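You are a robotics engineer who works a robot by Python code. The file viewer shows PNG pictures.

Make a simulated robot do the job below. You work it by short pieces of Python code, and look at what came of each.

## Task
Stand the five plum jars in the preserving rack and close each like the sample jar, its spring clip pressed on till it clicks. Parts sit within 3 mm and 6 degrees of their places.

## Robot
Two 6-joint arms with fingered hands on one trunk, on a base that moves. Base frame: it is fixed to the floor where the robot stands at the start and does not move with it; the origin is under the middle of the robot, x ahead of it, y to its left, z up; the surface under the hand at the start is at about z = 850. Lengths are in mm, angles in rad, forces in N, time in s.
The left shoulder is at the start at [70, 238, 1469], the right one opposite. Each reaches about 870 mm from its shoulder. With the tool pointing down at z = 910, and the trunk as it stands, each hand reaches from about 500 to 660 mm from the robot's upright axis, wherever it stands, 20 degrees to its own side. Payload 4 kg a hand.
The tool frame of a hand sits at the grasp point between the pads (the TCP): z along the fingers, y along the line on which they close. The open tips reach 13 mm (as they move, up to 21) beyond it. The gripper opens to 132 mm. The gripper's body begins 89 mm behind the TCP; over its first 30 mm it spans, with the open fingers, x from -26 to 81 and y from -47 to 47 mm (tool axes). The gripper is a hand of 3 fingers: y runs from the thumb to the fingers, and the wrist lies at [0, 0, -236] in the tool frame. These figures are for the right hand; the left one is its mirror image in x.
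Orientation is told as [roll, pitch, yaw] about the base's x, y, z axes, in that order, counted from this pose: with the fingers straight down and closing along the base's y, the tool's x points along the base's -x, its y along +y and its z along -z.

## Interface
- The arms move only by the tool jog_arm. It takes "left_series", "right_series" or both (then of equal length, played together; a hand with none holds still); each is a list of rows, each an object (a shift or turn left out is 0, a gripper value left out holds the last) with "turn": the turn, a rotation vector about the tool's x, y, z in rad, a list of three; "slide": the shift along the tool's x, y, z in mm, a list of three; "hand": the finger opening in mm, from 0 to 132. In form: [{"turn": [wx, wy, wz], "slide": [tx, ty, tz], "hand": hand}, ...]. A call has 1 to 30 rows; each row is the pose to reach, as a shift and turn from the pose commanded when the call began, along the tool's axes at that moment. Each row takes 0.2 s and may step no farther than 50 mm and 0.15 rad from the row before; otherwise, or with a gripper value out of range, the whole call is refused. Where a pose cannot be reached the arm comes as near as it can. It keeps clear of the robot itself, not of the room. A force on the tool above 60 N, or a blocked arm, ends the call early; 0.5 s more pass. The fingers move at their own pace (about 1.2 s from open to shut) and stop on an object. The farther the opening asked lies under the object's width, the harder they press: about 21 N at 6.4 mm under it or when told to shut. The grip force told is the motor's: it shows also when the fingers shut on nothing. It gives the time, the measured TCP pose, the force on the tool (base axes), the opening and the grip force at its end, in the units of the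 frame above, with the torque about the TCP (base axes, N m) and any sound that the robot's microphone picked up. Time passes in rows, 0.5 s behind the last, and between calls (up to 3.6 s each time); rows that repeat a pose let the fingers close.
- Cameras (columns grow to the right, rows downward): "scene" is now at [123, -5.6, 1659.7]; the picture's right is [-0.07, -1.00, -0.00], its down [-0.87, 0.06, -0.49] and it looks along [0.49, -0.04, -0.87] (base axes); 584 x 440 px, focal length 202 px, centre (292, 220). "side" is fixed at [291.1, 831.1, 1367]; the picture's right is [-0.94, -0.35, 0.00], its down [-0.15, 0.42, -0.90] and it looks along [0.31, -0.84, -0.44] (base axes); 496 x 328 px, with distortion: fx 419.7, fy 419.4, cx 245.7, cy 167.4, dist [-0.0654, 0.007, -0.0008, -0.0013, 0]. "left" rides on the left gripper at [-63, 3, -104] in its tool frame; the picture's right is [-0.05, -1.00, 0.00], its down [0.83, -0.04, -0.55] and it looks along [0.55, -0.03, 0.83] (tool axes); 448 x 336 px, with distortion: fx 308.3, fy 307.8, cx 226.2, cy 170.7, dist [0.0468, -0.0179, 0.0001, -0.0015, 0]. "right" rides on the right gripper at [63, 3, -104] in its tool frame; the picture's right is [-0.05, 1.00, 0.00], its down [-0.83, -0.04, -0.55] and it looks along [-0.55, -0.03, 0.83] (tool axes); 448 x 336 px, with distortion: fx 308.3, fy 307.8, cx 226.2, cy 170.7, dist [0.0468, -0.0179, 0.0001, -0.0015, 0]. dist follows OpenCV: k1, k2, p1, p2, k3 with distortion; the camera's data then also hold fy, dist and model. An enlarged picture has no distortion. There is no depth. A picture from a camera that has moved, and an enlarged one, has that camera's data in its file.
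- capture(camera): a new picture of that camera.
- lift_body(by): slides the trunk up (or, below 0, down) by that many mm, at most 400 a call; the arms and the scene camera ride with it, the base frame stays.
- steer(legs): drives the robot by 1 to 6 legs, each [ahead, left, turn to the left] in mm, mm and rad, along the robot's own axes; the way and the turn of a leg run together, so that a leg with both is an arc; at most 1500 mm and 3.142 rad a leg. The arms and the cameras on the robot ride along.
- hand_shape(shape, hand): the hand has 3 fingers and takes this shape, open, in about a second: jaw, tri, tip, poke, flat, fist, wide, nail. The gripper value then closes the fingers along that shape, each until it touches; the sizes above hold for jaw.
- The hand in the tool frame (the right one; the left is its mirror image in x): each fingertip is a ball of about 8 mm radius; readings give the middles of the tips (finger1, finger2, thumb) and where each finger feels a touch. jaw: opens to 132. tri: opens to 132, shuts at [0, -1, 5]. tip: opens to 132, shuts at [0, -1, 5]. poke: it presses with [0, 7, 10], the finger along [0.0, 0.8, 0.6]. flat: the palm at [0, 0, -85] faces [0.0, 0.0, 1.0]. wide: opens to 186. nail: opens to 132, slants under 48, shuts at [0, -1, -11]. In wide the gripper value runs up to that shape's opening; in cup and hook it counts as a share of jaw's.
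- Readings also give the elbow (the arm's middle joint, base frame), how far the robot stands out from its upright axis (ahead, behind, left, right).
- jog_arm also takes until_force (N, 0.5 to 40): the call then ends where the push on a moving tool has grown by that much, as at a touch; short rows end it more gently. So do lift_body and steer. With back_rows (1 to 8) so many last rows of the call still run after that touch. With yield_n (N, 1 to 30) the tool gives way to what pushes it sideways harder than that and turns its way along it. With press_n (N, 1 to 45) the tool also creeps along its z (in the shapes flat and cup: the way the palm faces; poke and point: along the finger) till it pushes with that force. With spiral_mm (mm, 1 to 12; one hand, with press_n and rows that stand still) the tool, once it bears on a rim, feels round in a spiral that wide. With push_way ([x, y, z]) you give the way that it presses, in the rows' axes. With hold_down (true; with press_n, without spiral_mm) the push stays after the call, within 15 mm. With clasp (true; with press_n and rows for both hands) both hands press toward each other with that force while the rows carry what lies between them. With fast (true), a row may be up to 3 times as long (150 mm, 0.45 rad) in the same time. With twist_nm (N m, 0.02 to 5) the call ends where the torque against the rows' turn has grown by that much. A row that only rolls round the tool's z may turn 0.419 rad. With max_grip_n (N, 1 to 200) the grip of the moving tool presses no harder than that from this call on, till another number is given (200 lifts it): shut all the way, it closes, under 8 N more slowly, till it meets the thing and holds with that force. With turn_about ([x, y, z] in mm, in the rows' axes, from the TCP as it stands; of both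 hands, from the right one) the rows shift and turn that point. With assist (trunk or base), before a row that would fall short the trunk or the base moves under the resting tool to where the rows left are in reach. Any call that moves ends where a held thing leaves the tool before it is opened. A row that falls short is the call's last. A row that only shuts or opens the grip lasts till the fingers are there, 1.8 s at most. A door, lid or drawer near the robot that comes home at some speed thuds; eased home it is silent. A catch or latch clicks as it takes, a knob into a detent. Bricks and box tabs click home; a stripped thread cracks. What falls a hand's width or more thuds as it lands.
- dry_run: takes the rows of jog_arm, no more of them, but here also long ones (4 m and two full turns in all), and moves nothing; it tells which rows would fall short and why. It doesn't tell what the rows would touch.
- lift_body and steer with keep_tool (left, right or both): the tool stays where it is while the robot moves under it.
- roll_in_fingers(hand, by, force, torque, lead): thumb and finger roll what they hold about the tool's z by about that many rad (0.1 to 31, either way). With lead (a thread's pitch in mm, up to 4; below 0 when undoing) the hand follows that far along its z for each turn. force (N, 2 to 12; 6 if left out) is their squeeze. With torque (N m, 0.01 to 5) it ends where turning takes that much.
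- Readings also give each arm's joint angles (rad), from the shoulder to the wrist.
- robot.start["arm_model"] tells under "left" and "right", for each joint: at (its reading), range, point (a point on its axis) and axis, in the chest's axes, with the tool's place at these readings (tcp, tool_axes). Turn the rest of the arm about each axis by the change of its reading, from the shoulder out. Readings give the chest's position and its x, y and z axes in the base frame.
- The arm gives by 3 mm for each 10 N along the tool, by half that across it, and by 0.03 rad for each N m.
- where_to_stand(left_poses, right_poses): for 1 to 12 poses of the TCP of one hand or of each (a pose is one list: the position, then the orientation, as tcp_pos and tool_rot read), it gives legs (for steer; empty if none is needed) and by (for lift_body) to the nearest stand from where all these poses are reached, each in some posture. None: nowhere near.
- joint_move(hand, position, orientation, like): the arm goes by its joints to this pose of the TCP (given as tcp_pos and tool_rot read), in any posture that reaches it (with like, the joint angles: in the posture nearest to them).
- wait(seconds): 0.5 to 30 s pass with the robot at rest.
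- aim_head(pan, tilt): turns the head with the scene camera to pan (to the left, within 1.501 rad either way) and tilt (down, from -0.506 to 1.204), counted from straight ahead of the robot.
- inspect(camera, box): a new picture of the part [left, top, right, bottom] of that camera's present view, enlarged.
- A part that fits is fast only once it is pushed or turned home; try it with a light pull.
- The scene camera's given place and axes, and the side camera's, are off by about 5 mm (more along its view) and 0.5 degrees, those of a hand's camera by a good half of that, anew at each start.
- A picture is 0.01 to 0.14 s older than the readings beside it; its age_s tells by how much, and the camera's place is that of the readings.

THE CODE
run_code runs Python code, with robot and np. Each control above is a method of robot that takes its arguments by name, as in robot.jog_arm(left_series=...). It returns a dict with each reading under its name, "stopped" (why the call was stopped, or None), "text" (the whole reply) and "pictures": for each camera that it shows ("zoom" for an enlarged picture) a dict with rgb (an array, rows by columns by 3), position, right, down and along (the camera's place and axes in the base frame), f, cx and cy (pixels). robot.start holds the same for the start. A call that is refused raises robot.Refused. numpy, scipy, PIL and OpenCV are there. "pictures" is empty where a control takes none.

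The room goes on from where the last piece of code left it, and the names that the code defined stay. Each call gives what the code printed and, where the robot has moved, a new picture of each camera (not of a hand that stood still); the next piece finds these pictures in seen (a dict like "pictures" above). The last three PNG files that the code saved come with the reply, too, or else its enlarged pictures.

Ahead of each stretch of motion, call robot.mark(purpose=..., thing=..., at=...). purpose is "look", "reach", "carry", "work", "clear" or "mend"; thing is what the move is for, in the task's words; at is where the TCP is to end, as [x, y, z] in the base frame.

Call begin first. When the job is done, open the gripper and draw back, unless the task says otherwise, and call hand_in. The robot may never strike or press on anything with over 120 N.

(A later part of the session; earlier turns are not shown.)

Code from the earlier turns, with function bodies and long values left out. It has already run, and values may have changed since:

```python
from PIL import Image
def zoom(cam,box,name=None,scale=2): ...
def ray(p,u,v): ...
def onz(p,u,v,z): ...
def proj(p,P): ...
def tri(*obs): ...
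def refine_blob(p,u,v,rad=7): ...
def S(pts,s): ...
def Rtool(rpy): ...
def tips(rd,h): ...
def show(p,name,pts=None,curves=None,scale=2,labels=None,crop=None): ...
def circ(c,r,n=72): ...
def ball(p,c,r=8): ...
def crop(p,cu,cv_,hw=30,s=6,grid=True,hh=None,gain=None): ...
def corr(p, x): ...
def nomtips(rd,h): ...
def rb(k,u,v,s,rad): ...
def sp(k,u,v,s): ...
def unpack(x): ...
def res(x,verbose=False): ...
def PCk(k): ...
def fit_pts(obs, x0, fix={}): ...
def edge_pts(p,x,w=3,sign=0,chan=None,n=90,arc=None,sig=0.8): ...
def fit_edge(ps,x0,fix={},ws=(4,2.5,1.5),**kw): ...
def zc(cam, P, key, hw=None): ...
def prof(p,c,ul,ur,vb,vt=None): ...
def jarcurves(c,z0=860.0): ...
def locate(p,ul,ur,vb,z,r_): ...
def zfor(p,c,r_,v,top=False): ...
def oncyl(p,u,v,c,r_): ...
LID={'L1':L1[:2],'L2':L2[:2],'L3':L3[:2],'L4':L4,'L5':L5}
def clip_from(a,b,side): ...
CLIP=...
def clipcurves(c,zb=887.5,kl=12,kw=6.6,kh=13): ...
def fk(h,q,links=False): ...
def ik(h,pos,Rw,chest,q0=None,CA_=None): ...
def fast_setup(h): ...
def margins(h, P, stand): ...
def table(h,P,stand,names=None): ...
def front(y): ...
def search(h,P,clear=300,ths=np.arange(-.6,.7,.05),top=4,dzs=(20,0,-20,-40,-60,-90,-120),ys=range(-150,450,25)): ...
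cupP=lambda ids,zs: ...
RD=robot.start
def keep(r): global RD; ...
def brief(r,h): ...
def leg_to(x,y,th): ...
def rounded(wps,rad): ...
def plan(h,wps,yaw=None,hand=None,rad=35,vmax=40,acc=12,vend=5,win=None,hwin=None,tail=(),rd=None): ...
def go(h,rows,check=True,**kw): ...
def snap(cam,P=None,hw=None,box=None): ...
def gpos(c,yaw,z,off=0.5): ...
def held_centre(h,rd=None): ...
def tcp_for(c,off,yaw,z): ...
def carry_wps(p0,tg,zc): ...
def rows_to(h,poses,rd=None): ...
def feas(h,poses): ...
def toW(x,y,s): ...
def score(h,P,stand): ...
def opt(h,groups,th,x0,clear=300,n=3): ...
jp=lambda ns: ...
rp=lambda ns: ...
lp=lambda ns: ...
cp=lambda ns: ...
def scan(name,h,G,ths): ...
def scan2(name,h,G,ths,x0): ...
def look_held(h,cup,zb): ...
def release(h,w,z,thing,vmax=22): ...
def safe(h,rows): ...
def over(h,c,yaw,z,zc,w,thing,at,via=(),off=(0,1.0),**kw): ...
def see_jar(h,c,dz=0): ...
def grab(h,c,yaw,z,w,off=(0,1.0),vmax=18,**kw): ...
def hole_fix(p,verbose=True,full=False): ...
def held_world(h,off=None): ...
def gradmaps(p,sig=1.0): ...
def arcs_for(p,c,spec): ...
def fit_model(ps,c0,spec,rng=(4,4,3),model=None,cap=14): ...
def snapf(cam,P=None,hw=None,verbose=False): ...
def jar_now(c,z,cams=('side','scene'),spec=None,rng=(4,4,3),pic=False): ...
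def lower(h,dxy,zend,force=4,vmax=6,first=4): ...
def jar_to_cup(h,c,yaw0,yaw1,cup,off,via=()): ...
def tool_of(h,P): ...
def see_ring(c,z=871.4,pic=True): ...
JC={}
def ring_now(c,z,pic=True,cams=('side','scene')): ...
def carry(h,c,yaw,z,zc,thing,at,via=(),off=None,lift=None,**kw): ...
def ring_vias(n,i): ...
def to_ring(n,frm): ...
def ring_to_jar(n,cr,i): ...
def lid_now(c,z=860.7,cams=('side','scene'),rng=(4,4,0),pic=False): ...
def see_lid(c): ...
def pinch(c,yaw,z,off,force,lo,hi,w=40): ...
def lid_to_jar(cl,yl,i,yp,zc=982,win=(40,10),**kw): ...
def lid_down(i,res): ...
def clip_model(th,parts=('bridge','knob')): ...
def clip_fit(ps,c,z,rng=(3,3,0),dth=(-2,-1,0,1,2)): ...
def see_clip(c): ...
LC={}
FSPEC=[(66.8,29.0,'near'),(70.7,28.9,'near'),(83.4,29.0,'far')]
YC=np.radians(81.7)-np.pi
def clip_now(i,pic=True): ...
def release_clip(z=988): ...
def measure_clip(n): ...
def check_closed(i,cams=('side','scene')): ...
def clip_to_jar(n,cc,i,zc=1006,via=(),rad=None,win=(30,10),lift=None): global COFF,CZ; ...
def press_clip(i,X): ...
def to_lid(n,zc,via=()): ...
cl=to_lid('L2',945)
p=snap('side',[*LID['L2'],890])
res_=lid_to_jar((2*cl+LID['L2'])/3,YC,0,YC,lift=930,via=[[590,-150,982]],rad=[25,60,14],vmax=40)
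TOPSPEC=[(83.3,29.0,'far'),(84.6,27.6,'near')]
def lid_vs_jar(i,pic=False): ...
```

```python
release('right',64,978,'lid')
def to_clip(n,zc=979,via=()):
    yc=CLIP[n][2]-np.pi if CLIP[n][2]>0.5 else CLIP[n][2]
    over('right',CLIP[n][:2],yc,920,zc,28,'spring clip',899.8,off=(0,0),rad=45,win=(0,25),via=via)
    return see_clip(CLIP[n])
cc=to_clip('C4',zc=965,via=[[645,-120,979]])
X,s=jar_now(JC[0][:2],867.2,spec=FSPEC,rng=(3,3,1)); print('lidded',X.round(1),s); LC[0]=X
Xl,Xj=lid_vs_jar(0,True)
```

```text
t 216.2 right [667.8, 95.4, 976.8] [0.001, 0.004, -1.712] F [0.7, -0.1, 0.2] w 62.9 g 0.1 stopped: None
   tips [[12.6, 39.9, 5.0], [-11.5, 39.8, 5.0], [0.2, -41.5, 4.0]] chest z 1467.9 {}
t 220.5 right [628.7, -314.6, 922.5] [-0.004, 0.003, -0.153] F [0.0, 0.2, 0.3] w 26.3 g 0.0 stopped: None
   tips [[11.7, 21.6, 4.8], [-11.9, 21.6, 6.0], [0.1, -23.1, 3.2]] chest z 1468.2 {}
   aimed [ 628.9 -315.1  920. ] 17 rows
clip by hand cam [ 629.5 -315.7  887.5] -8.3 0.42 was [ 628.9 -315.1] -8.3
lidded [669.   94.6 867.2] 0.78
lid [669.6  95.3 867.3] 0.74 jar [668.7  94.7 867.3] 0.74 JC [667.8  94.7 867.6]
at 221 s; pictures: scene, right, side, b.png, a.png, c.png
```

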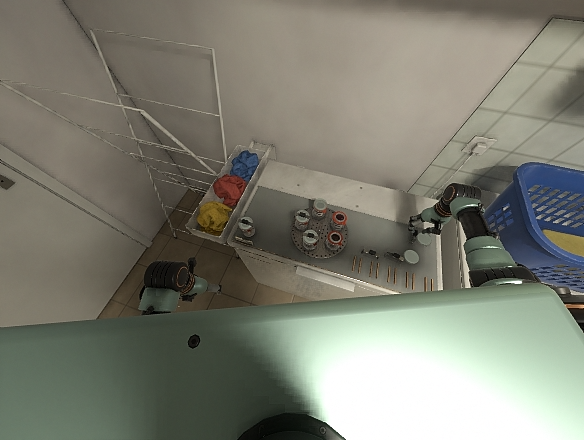

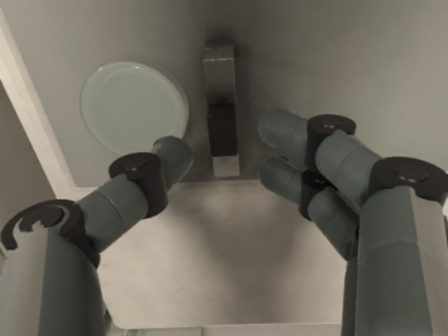

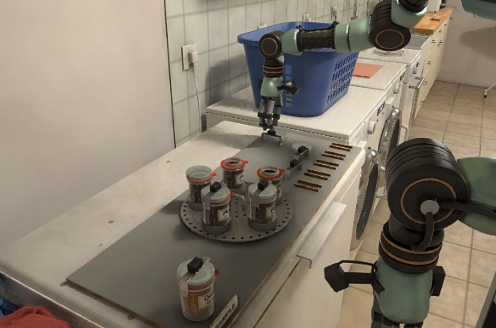

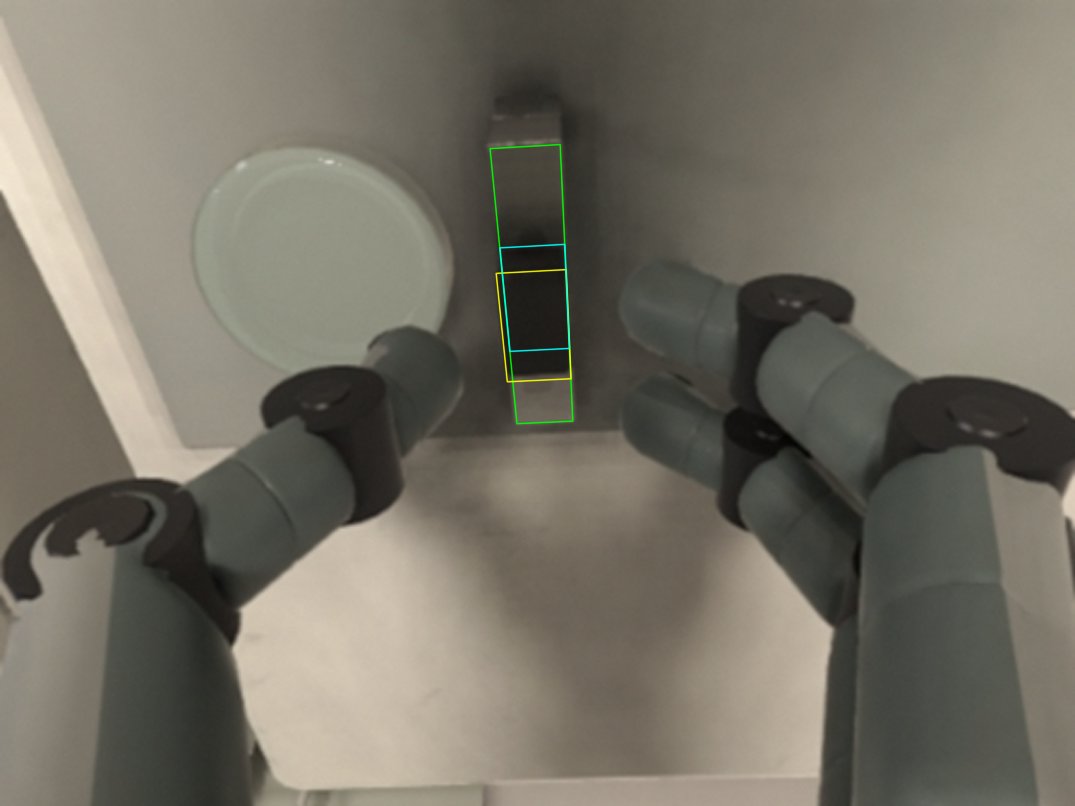

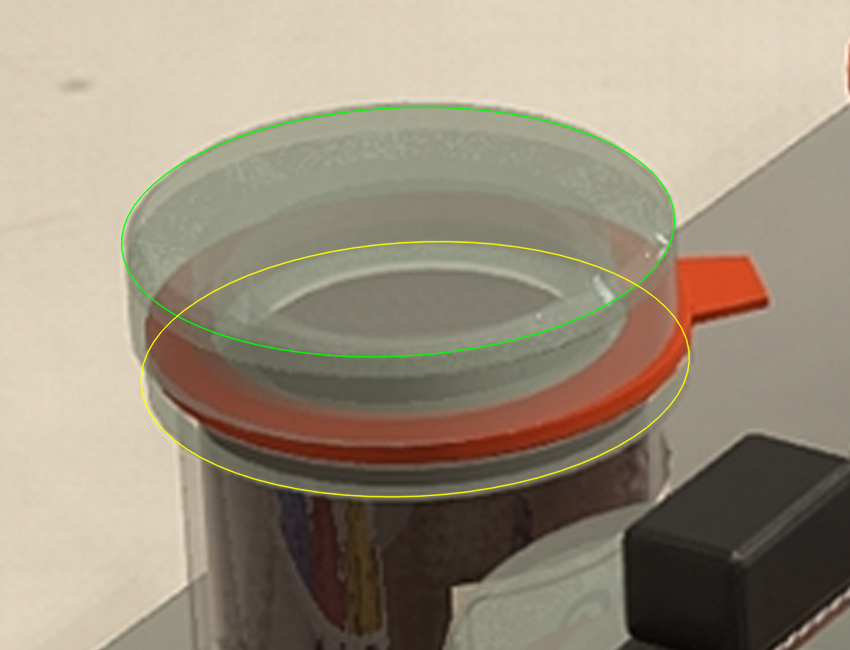

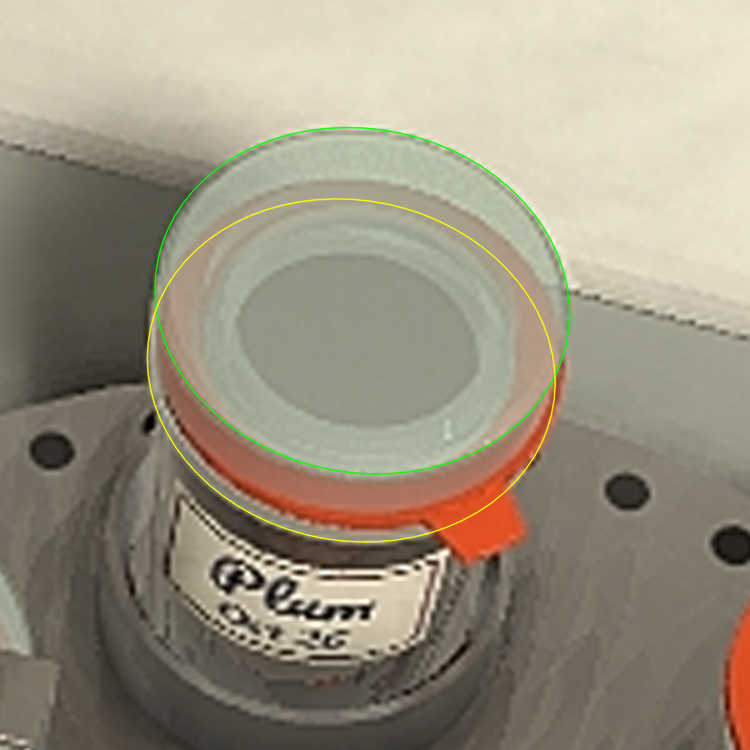

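```python
import inspect as _i
p=robot.capture(camera='scene')['pictures']['scene']; show(p,'a.png',scale=2)
p=robot.capture(camera='side')['pictures']['side']; show(p,'b.png',scale=2)
p=robot.capture(camera='right')['pictures']['right']; show(p,'c.png',scale=2)
```

```text
at 221 s; pictures: a.png, b.png, c.png
```

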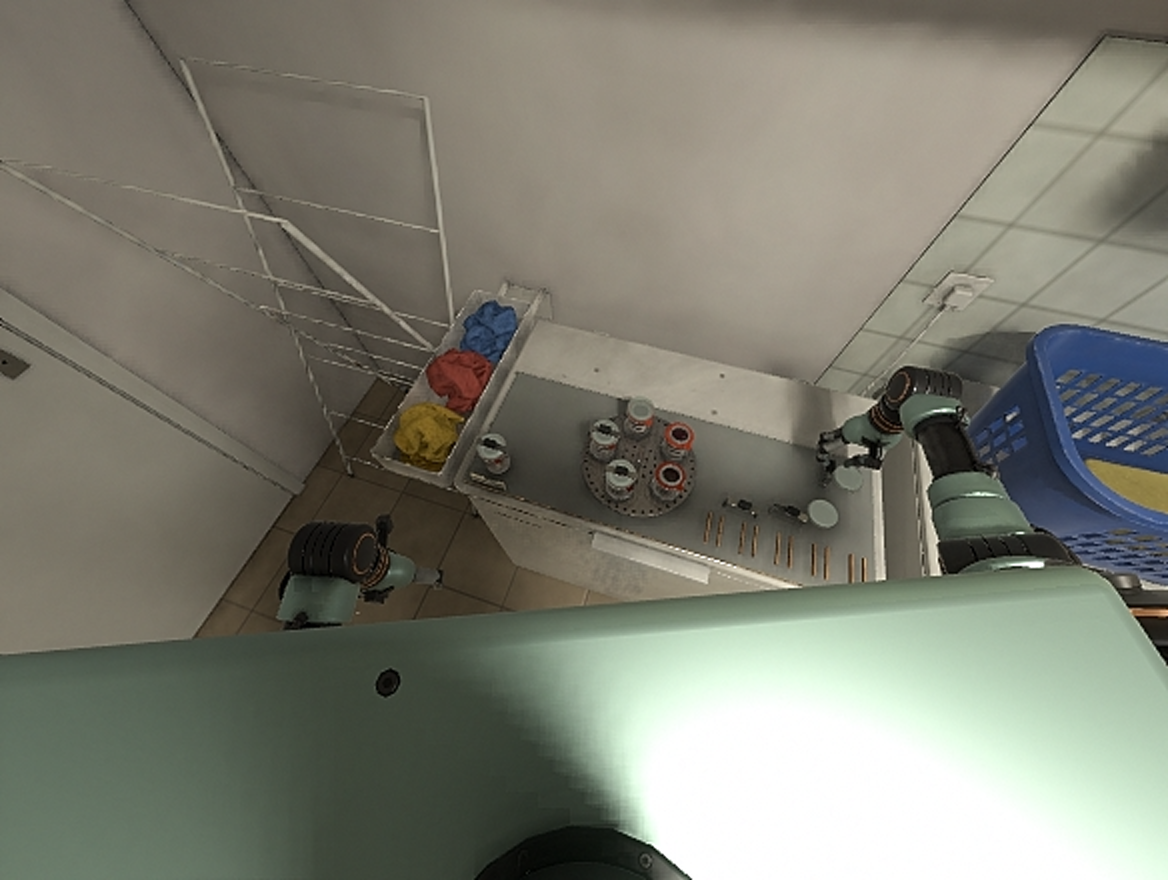

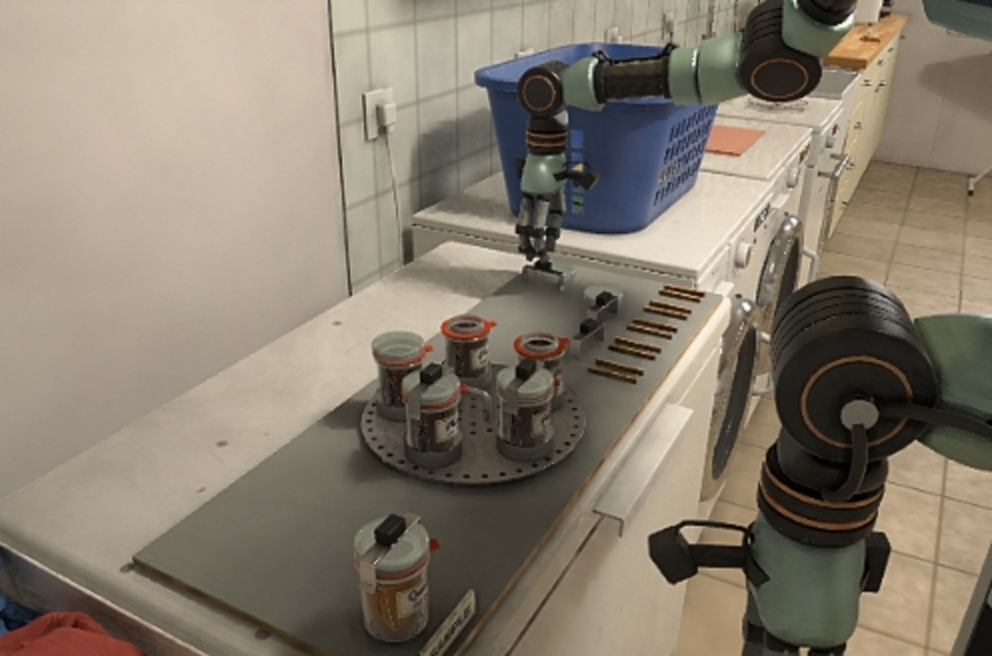

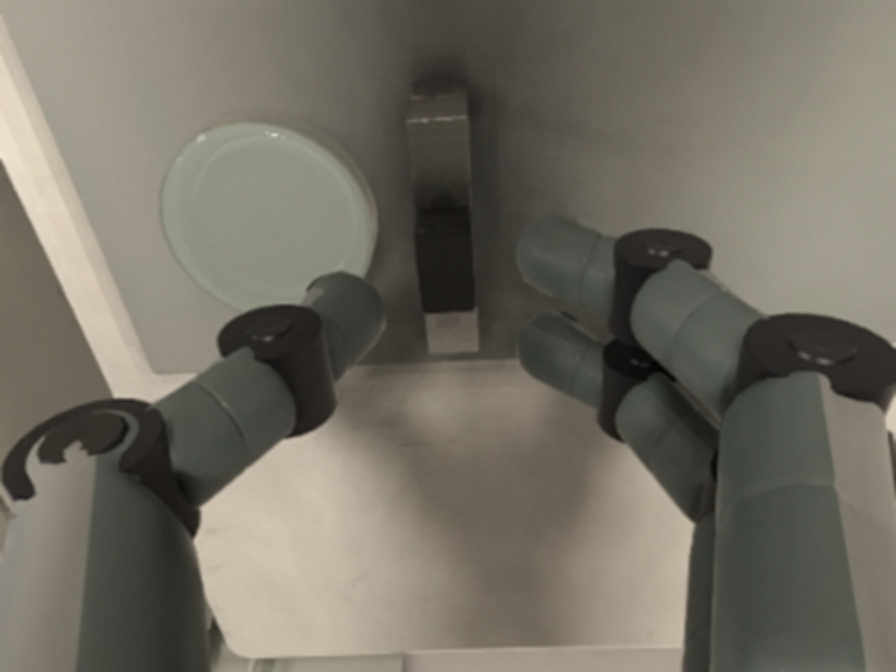

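```python
X,th,s=clip_to_jar('C4',cc,0,lift=955,via=[[642,-170,1006]],rad=[30,60,8])
```

```text
t 223.2 right [627.9, -315.4, 898.8] [-0.001, -0.003, -0.144] F [-0.4, -0.3, -0.3] w 8.1 g 20.8 stopped: None
   tips [[12.4, 12.6, 4.9], [-11.4, 13.8, 5.5], [-0.4, -12.0, 3.7]] chest z 1468.2 {'right_touch': [[10.8, 7.7, 5.2], [-11.9, 6.6, 5.1], [0.2, -6.2, 4.5]]}
   aimed [ 629.2 -315.8  899.8]
t 228.0 right [668.0, 94.8, 998.3] [0.005, 0.002, -1.707] F [0.2, -0.6, 0.1] w 8.2 g 20.7 stopped: None
   tips [[12.4, 12.6, 4.9], [-12.1, 12.4, 5.1], [-0.4, -12.0, 3.7]] chest z 1467.4 {'right_touch': [[10.6, 8.5, 4.2], [-10.8, 6.4, 4.7], [0.1, -6.3, 3.5]]}
   aimed [668.5  94.6 997. ] 19 rows
   holes 14 shift [0.96 0.82] mad [0.23 0.18]
   clip [668.1  92.6 987.4] 80.2 0.51 readings [668.4  94.7 994.3] lid [669.   94.6 867.2]
at 228 s; pictures: scene, right, side, a.png, c.png, b.png
```

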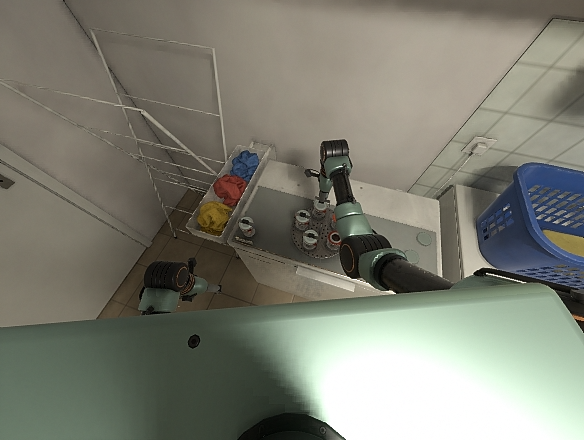

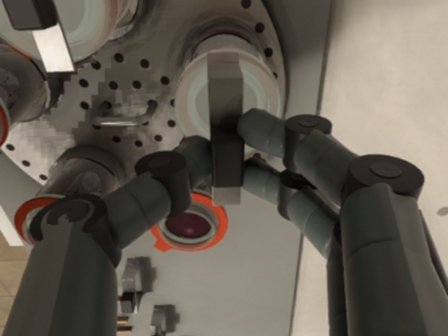

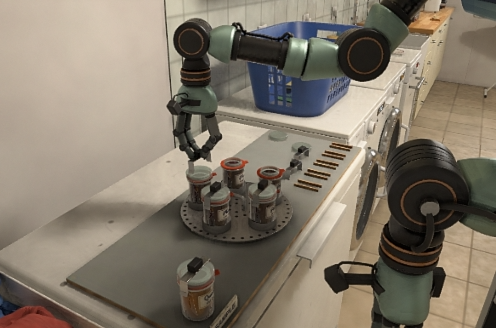

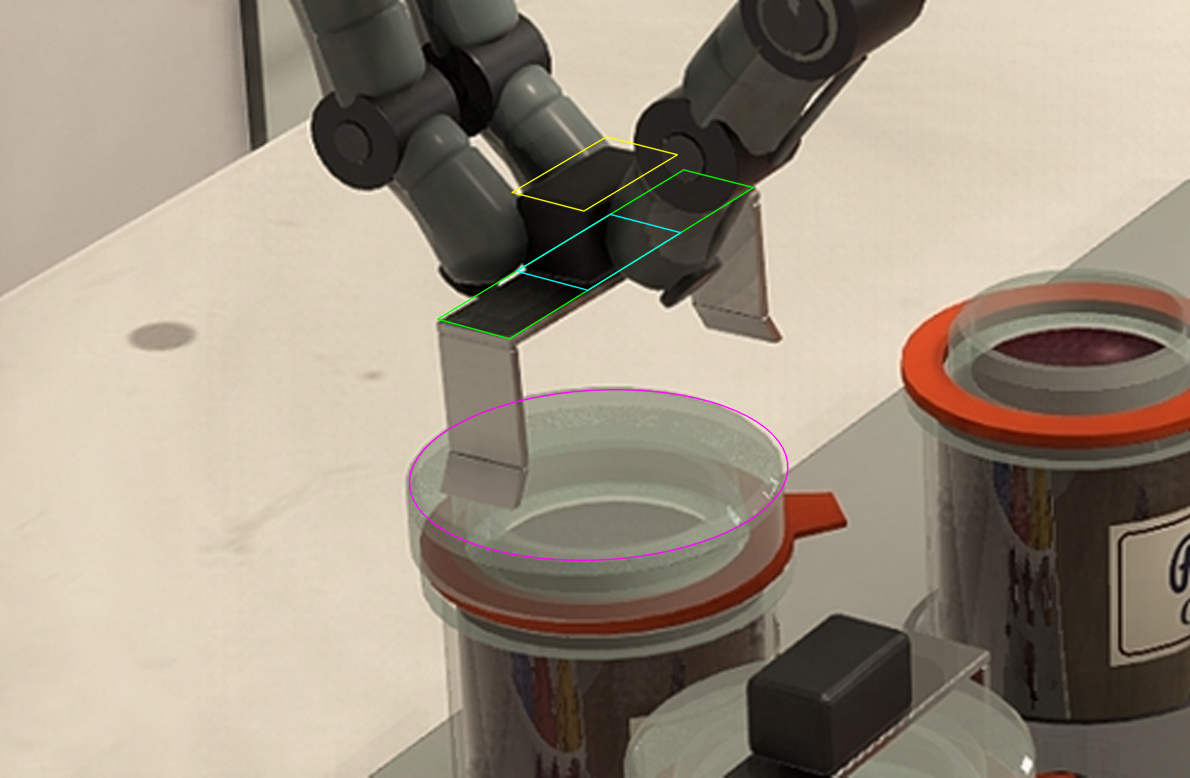

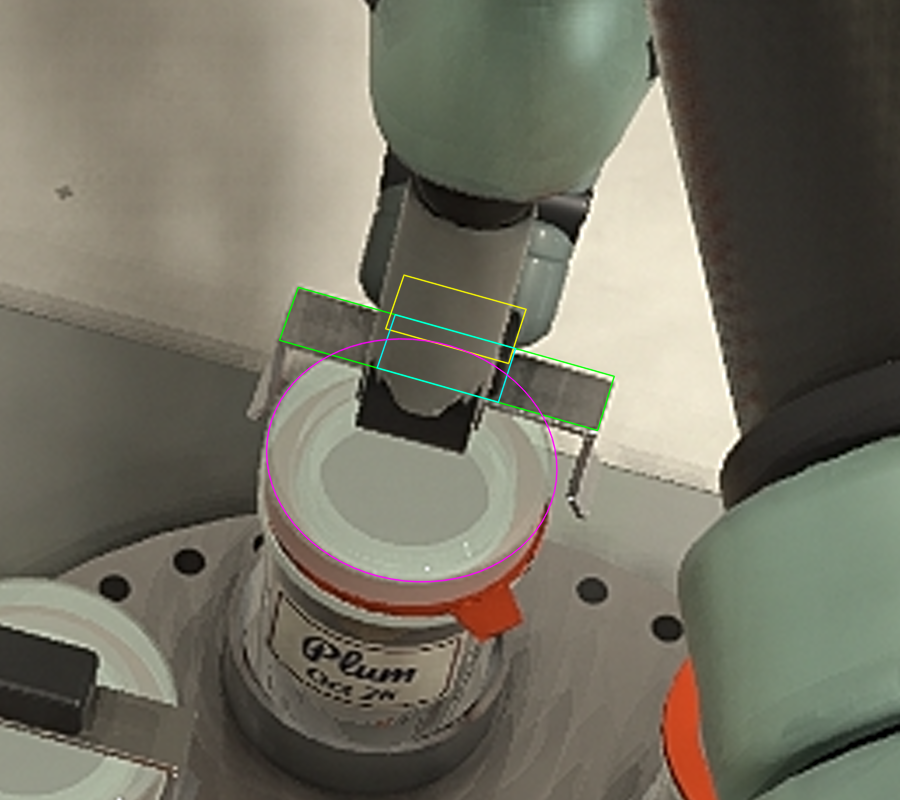

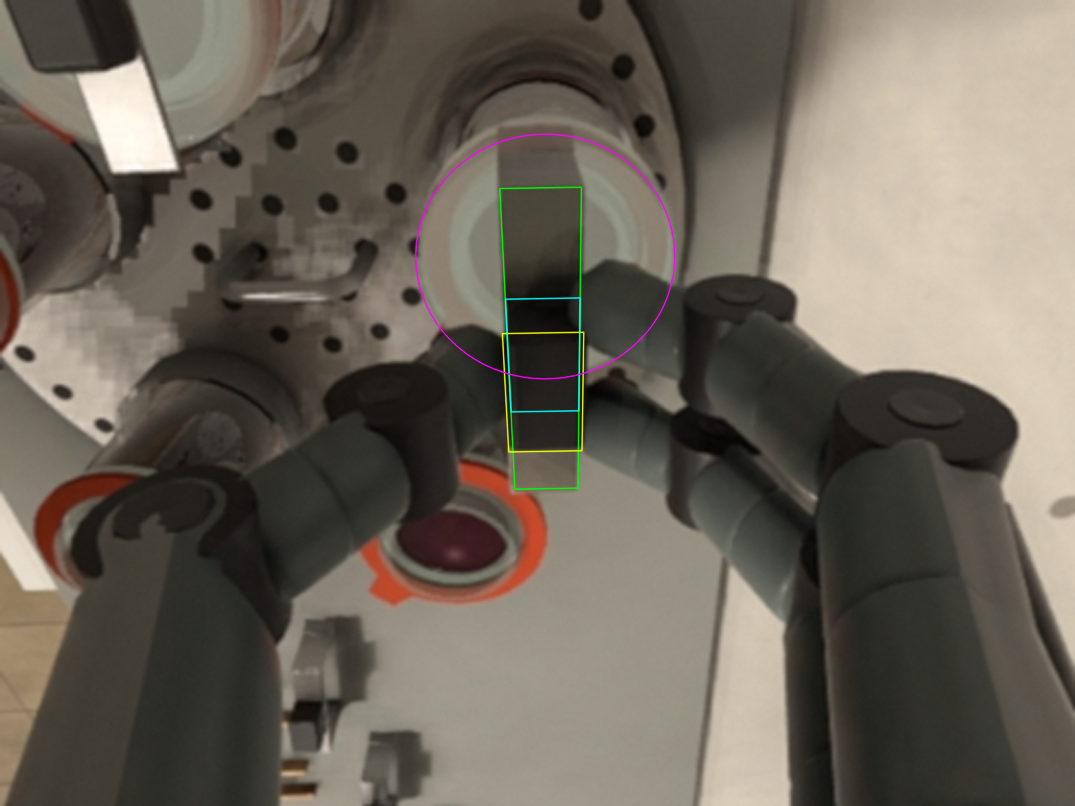

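```python
r=press_clip(0,X)
```

```text
t 230.6 right [667.9, 95.6, 966.1] [0.006, 0.001, -1.706] F [-2.3, -1.8, 13.1] w 9.4 g 20.8 stopped: None
   tips [[12.4, 12.6, 4.9], [-12.1, 12.4, 5.1], [-0.4, -12.0, 3.7]] chest z 1468.6 {'right_touch': [[9.7, 8.4, 3.9], [-11.0, 7.7, 6.8], [0.4, -8.6, 7.4]]}
   heard: None seat 964.9
at 231 s; pictures: scene, right, side, a.png
```

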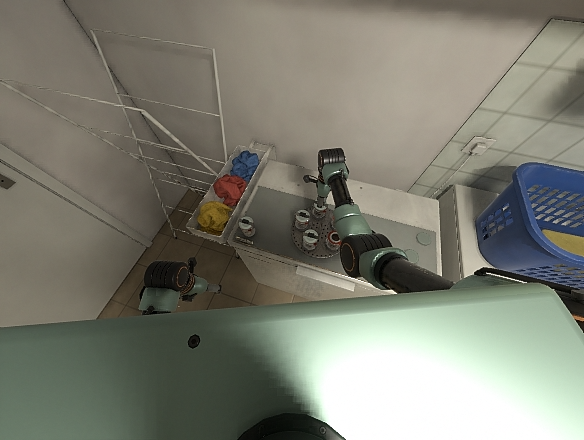

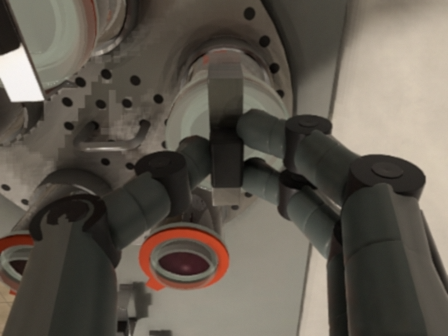

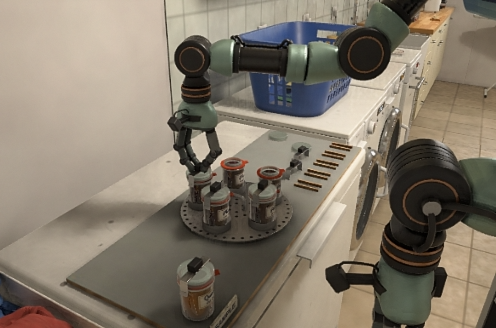

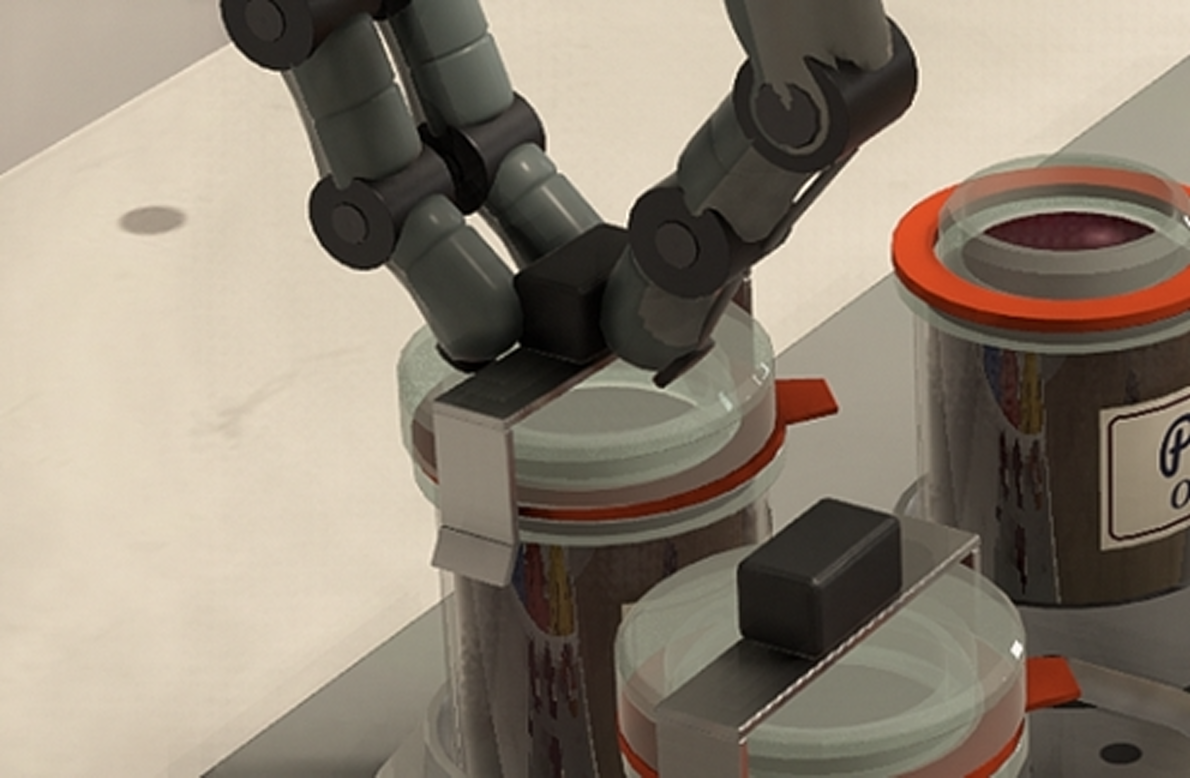

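```python
print(r['text'][:1500])
ps=[snapf('side',[*JC[0][:2],945]),snapf('scene',[*JC[0][:2],945]),snapf('right',verbose=True)]
X2,th2,s2=clip_fit(ps,[*LC[0][:2],np.radians(81)],955.5,(3,3,3),dth=(-2,0,2)); print(X2.round(1),np.degrees(th2),s2)
cur=clipcurves([*X2[:2],th2],X2[2])
show(ps[0],'a.png',curves=cur,scale=2.4); show(ps[1],'c.png',scale=3.5,crop=(600,350,1500,1150))
```

```text
t: 230.6
left_tcp_pos: [250.6, 447.7, 945.4]
left_tool_rot: [-0.003, 0.0, 0.24]
left_ft_force: [0.4, -0.2, 0.3]
left_wrist_torque: [0.02, 0.01, 0.02]
left_gripper_width: 71.6
left_grip_force: 0.0
left_shape: jaw
left_fingertips: [[-11.7, 44.3, 5.6], [12.8, 44.0, 4.9], [0.1, -45.1, 4.2]]
left_joint angles: [-0.525, 0.234, 0.0, 2.196, 0.202, -1.656, 1.707]
left_elbow: [-63.9, 410.8, 1183.1]
right_tcp_pos: [667.9, 95.6, 966.1]
right_tool_rot: [0.006, 0.001, -1.706]
right_ft_force: [-2.3, -1.8, 13.1]
right_wrist_torque: [0.0, 0.15, 0.05]
right_gripper_width: 9.4
right_grip_force: 20.8
right_shape: jaw
right_fingertips: [[12.4, 12.6, 4.9], [-12.1, 12.4, 5.1], [-0.4, -12.0, 3.7]]
right_touch: [[9.7, 8.4, 3.9], [-11.0, 7.7, 6.8], [0.4, -8.6, 7.4]]
right_joint angles: [0.539, -0.145, 0.0, 1.089, -0.126, -1.627, 0.445]
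right_elbow: [366.1, -4.1, 1212.3]
right joints allow a turn about the tool's z of: [2.443, -3.316]
trunk travel left (down, up): [-914.0, 26.0]
robot x, y, heading: [71.7, 122.7, 0.244]
stands out: [634.0, 263.0, 372.0, 299.0]
chest position: [68.0, 121.1, 1468.6]
chest axes: [[0.9711, 0.2385, 0.0004], [-0.2385, 0.9711, -0.0006], [-0.0005, 0.0005, 1.0]]
head pan, tilt: [-0.073, 1.058]
   holes 15 shift [0.17 1.05] mad [0.13 0.14]
[667.2  95.2 955.9] 79.0 0.48
at 231 s; pictures: a.png, c.png
```

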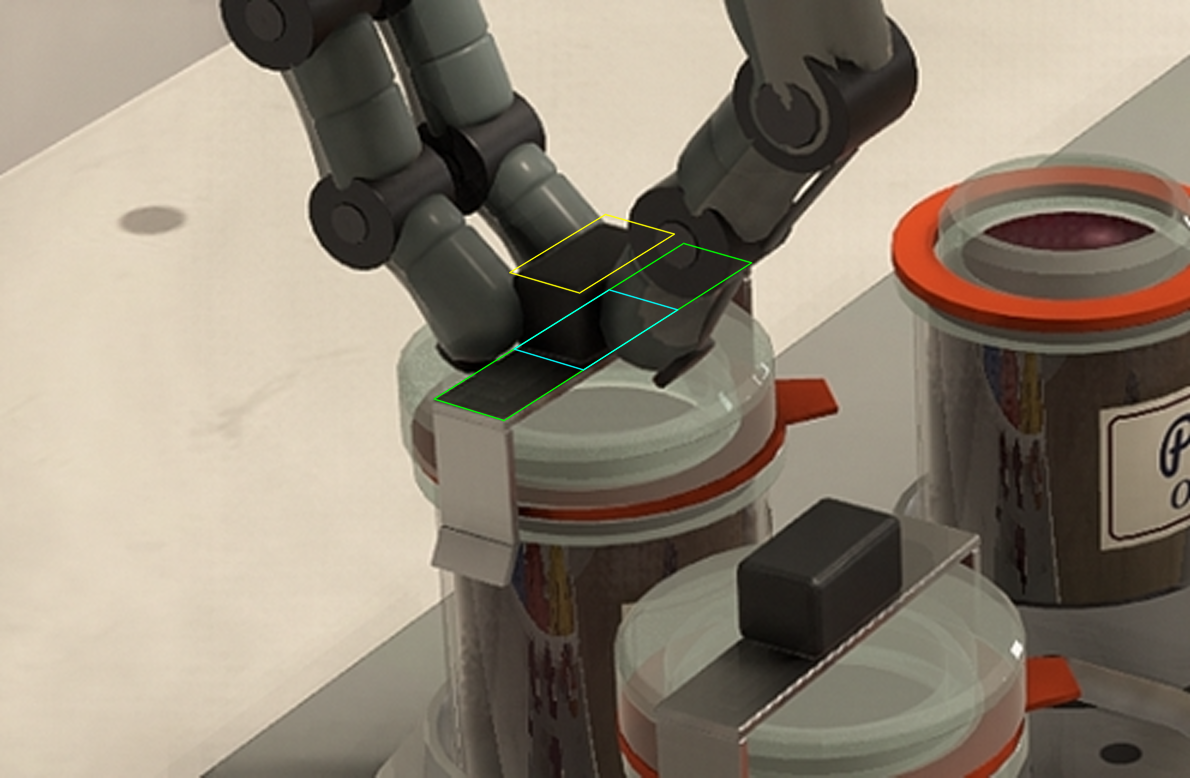

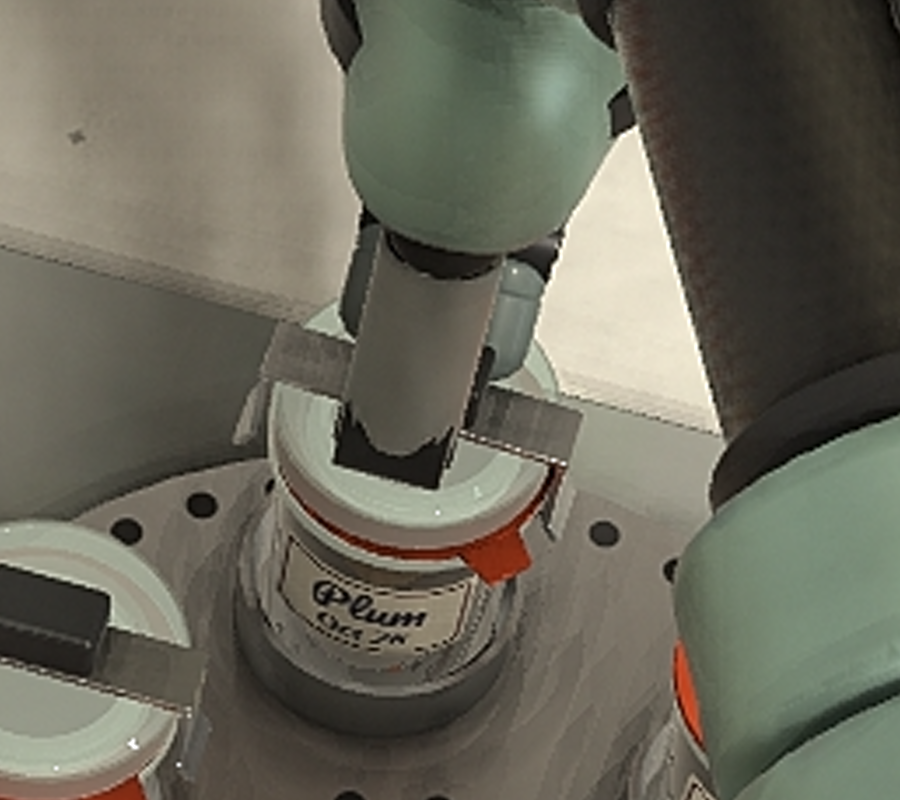

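```python
p0=RD['right_tcp_pos']
robot.mark(purpose='work',thing='spring clip',at=[p0[0],p0[1],964.0])
r=go('right',[{'slide':[0,0,1.5]},{'slide':[0,0,3.0]},{'slide':[0,0,4.2]}],check=False,until_force=12); print('heard',r.get('heard'))
p=snap('side',[*JC[0][:2],945]); show(p,'a.png',scale=2.4)
```

```text
t 231.5 right [668.4, 96.1, 965.8] [0.008, 0.001, -1.706] F [-2.1, -2.0, 19.4] w 10.1 g 20.8 stopped: None
   tips [[12.4, 12.6, 4.9], [-12.1, 12.4, 5.1], [-0.4, -12.0, 3.7]] chest z 1468.7 {'right_touch': [[10.1, 8.4, 4.0], [-10.7, 7.4, 7.3], [-0.6, -9.7, 7.9]]}
heard None
at 232 s; pictures: scene, side, a.png
```

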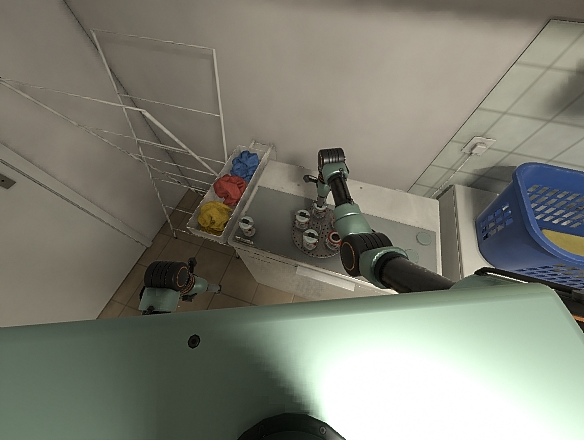

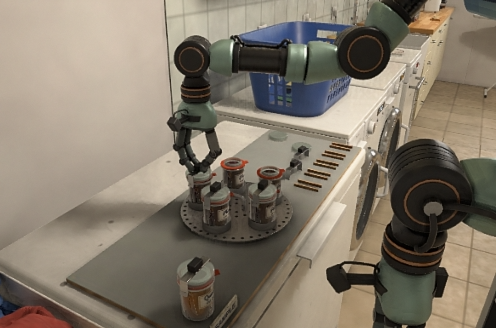

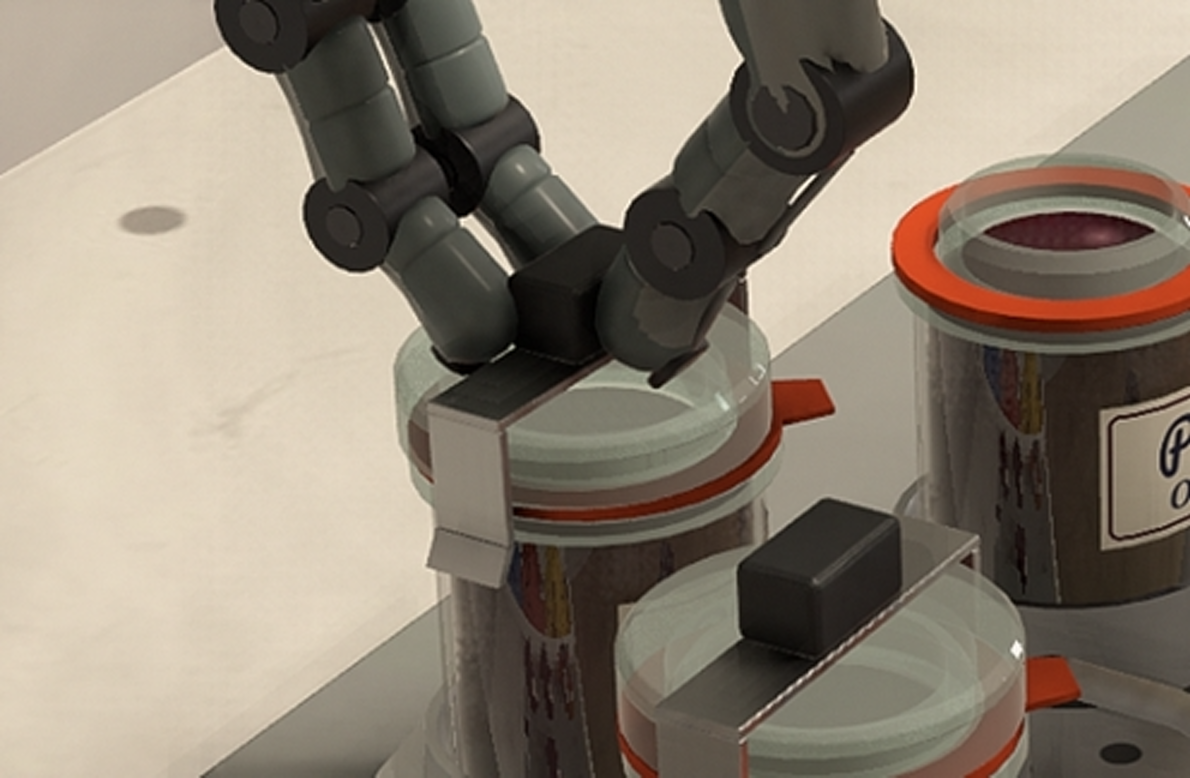

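```python
p0=RD['right_tcp_pos']
robot.mark(purpose='mend',thing='spring clip',at=[p0[0],p0[1],969.0])
r=go('right',[{'slide':[0,0,-10.0]},{'slide':[0,0,-10.0],'hand':19.0},{'slide':[0,0,-14.2]}],check=False); print('heard',r.get('heard'))
ps=[snapf('side',[*JC[0][:2],945]),snapf('scene',[*JC[0][:2],945]),snapf('right',verbose=True)]
X2,th2,s2=clip_fit(ps,[*LC[0][:2],np.radians(81)],955.5,(3,3,4),dth=(-2,0,2)); print(X2.round(1),np.degrees(th2),s2)
cur=clipcurves([*X2[:2],th2],X2[2])
show(ps[0],'a.png',scale=2.4); show(ps[2],'b.png',curves=cur,scale=2.4)
```

```text
t 233.0 right [667.3, 96.2, 968.7] [0.0, -0.001, -1.716] F [0.0, 0.6, -1.0] w 19.7 g 0.0 stopped: None
   tips [[11.4, 16.8, 5.1], [-11.5, 16.9, 5.0], [-0.2, -17.2, 3.3]] chest z 1469.0 {}
heard None
   holes 12 shift [0.43 0.43] mad [0.17 0.09]
[668.2  95.5 955.6] 79.0 0.51
at 233 s; pictures: scene, right, side, a.png, b.png
```

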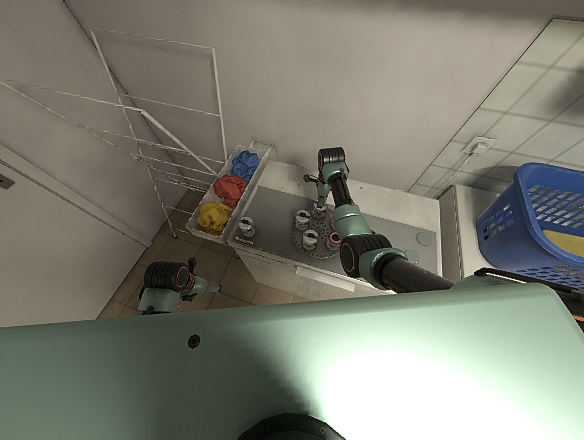

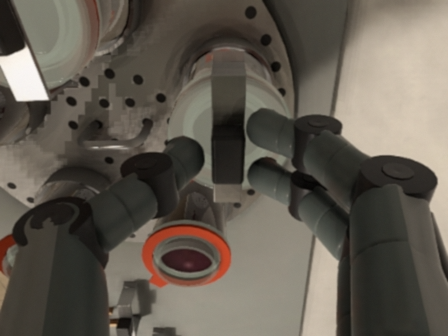

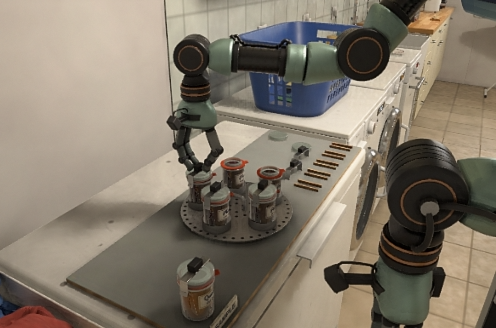

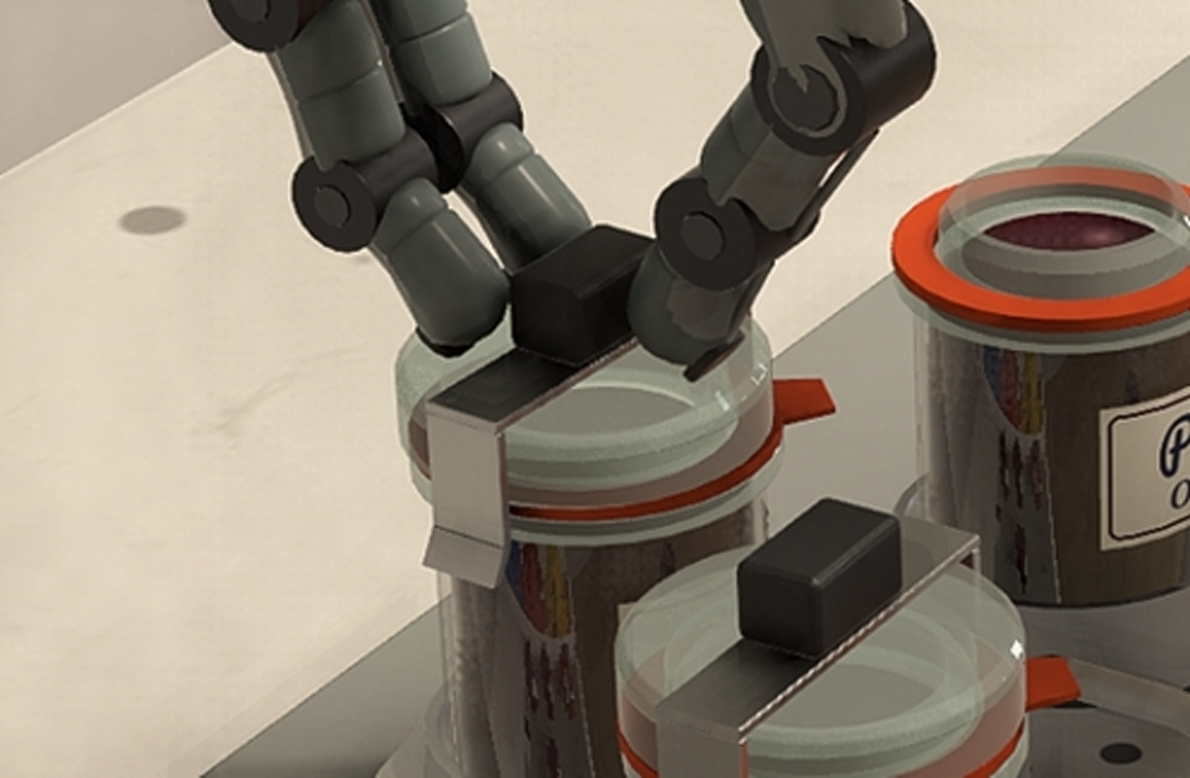

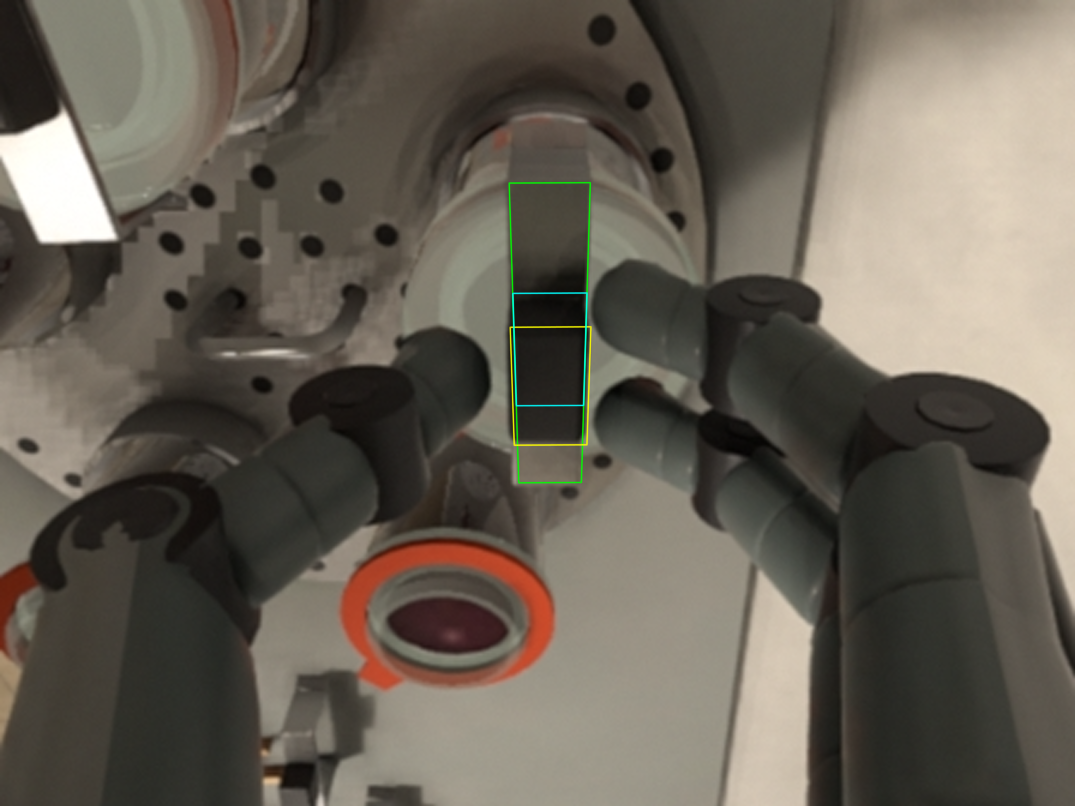

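```python
ims=[]
for c in [JC[0][:2],JC[4][:2],JC[3][:2],np.array([534.5,383.7])]:
    z=940 if c[1]<300 else 925
    p=snap('side',[*c,z],hw=30 if c[1]<300 else 38); im=show(p,None,scale=1.6); ims.append(im)
Image.fromarray(np.vstack([np.hstack(ims[:2]),np.hstack(ims[2:])])).save('a.png')
ims=[]
for c in [JC[0][:2],JC[4][:2],JC[3][:2],np.array([534.5,383.7])]:
    z=940 if c[1]<300 else 925
    p=snap('scene',[*c,z],hw=49); im=show(p,None,scale=3,crop=(550,380,1200,940)); ims.append(im)
Image.fromarray(np.vstack([np.hstack(ims[:2]),np.hstack(ims[2:])])).save('b.png')
```

```text
at 233 s; pictures: a.png, b.png
```

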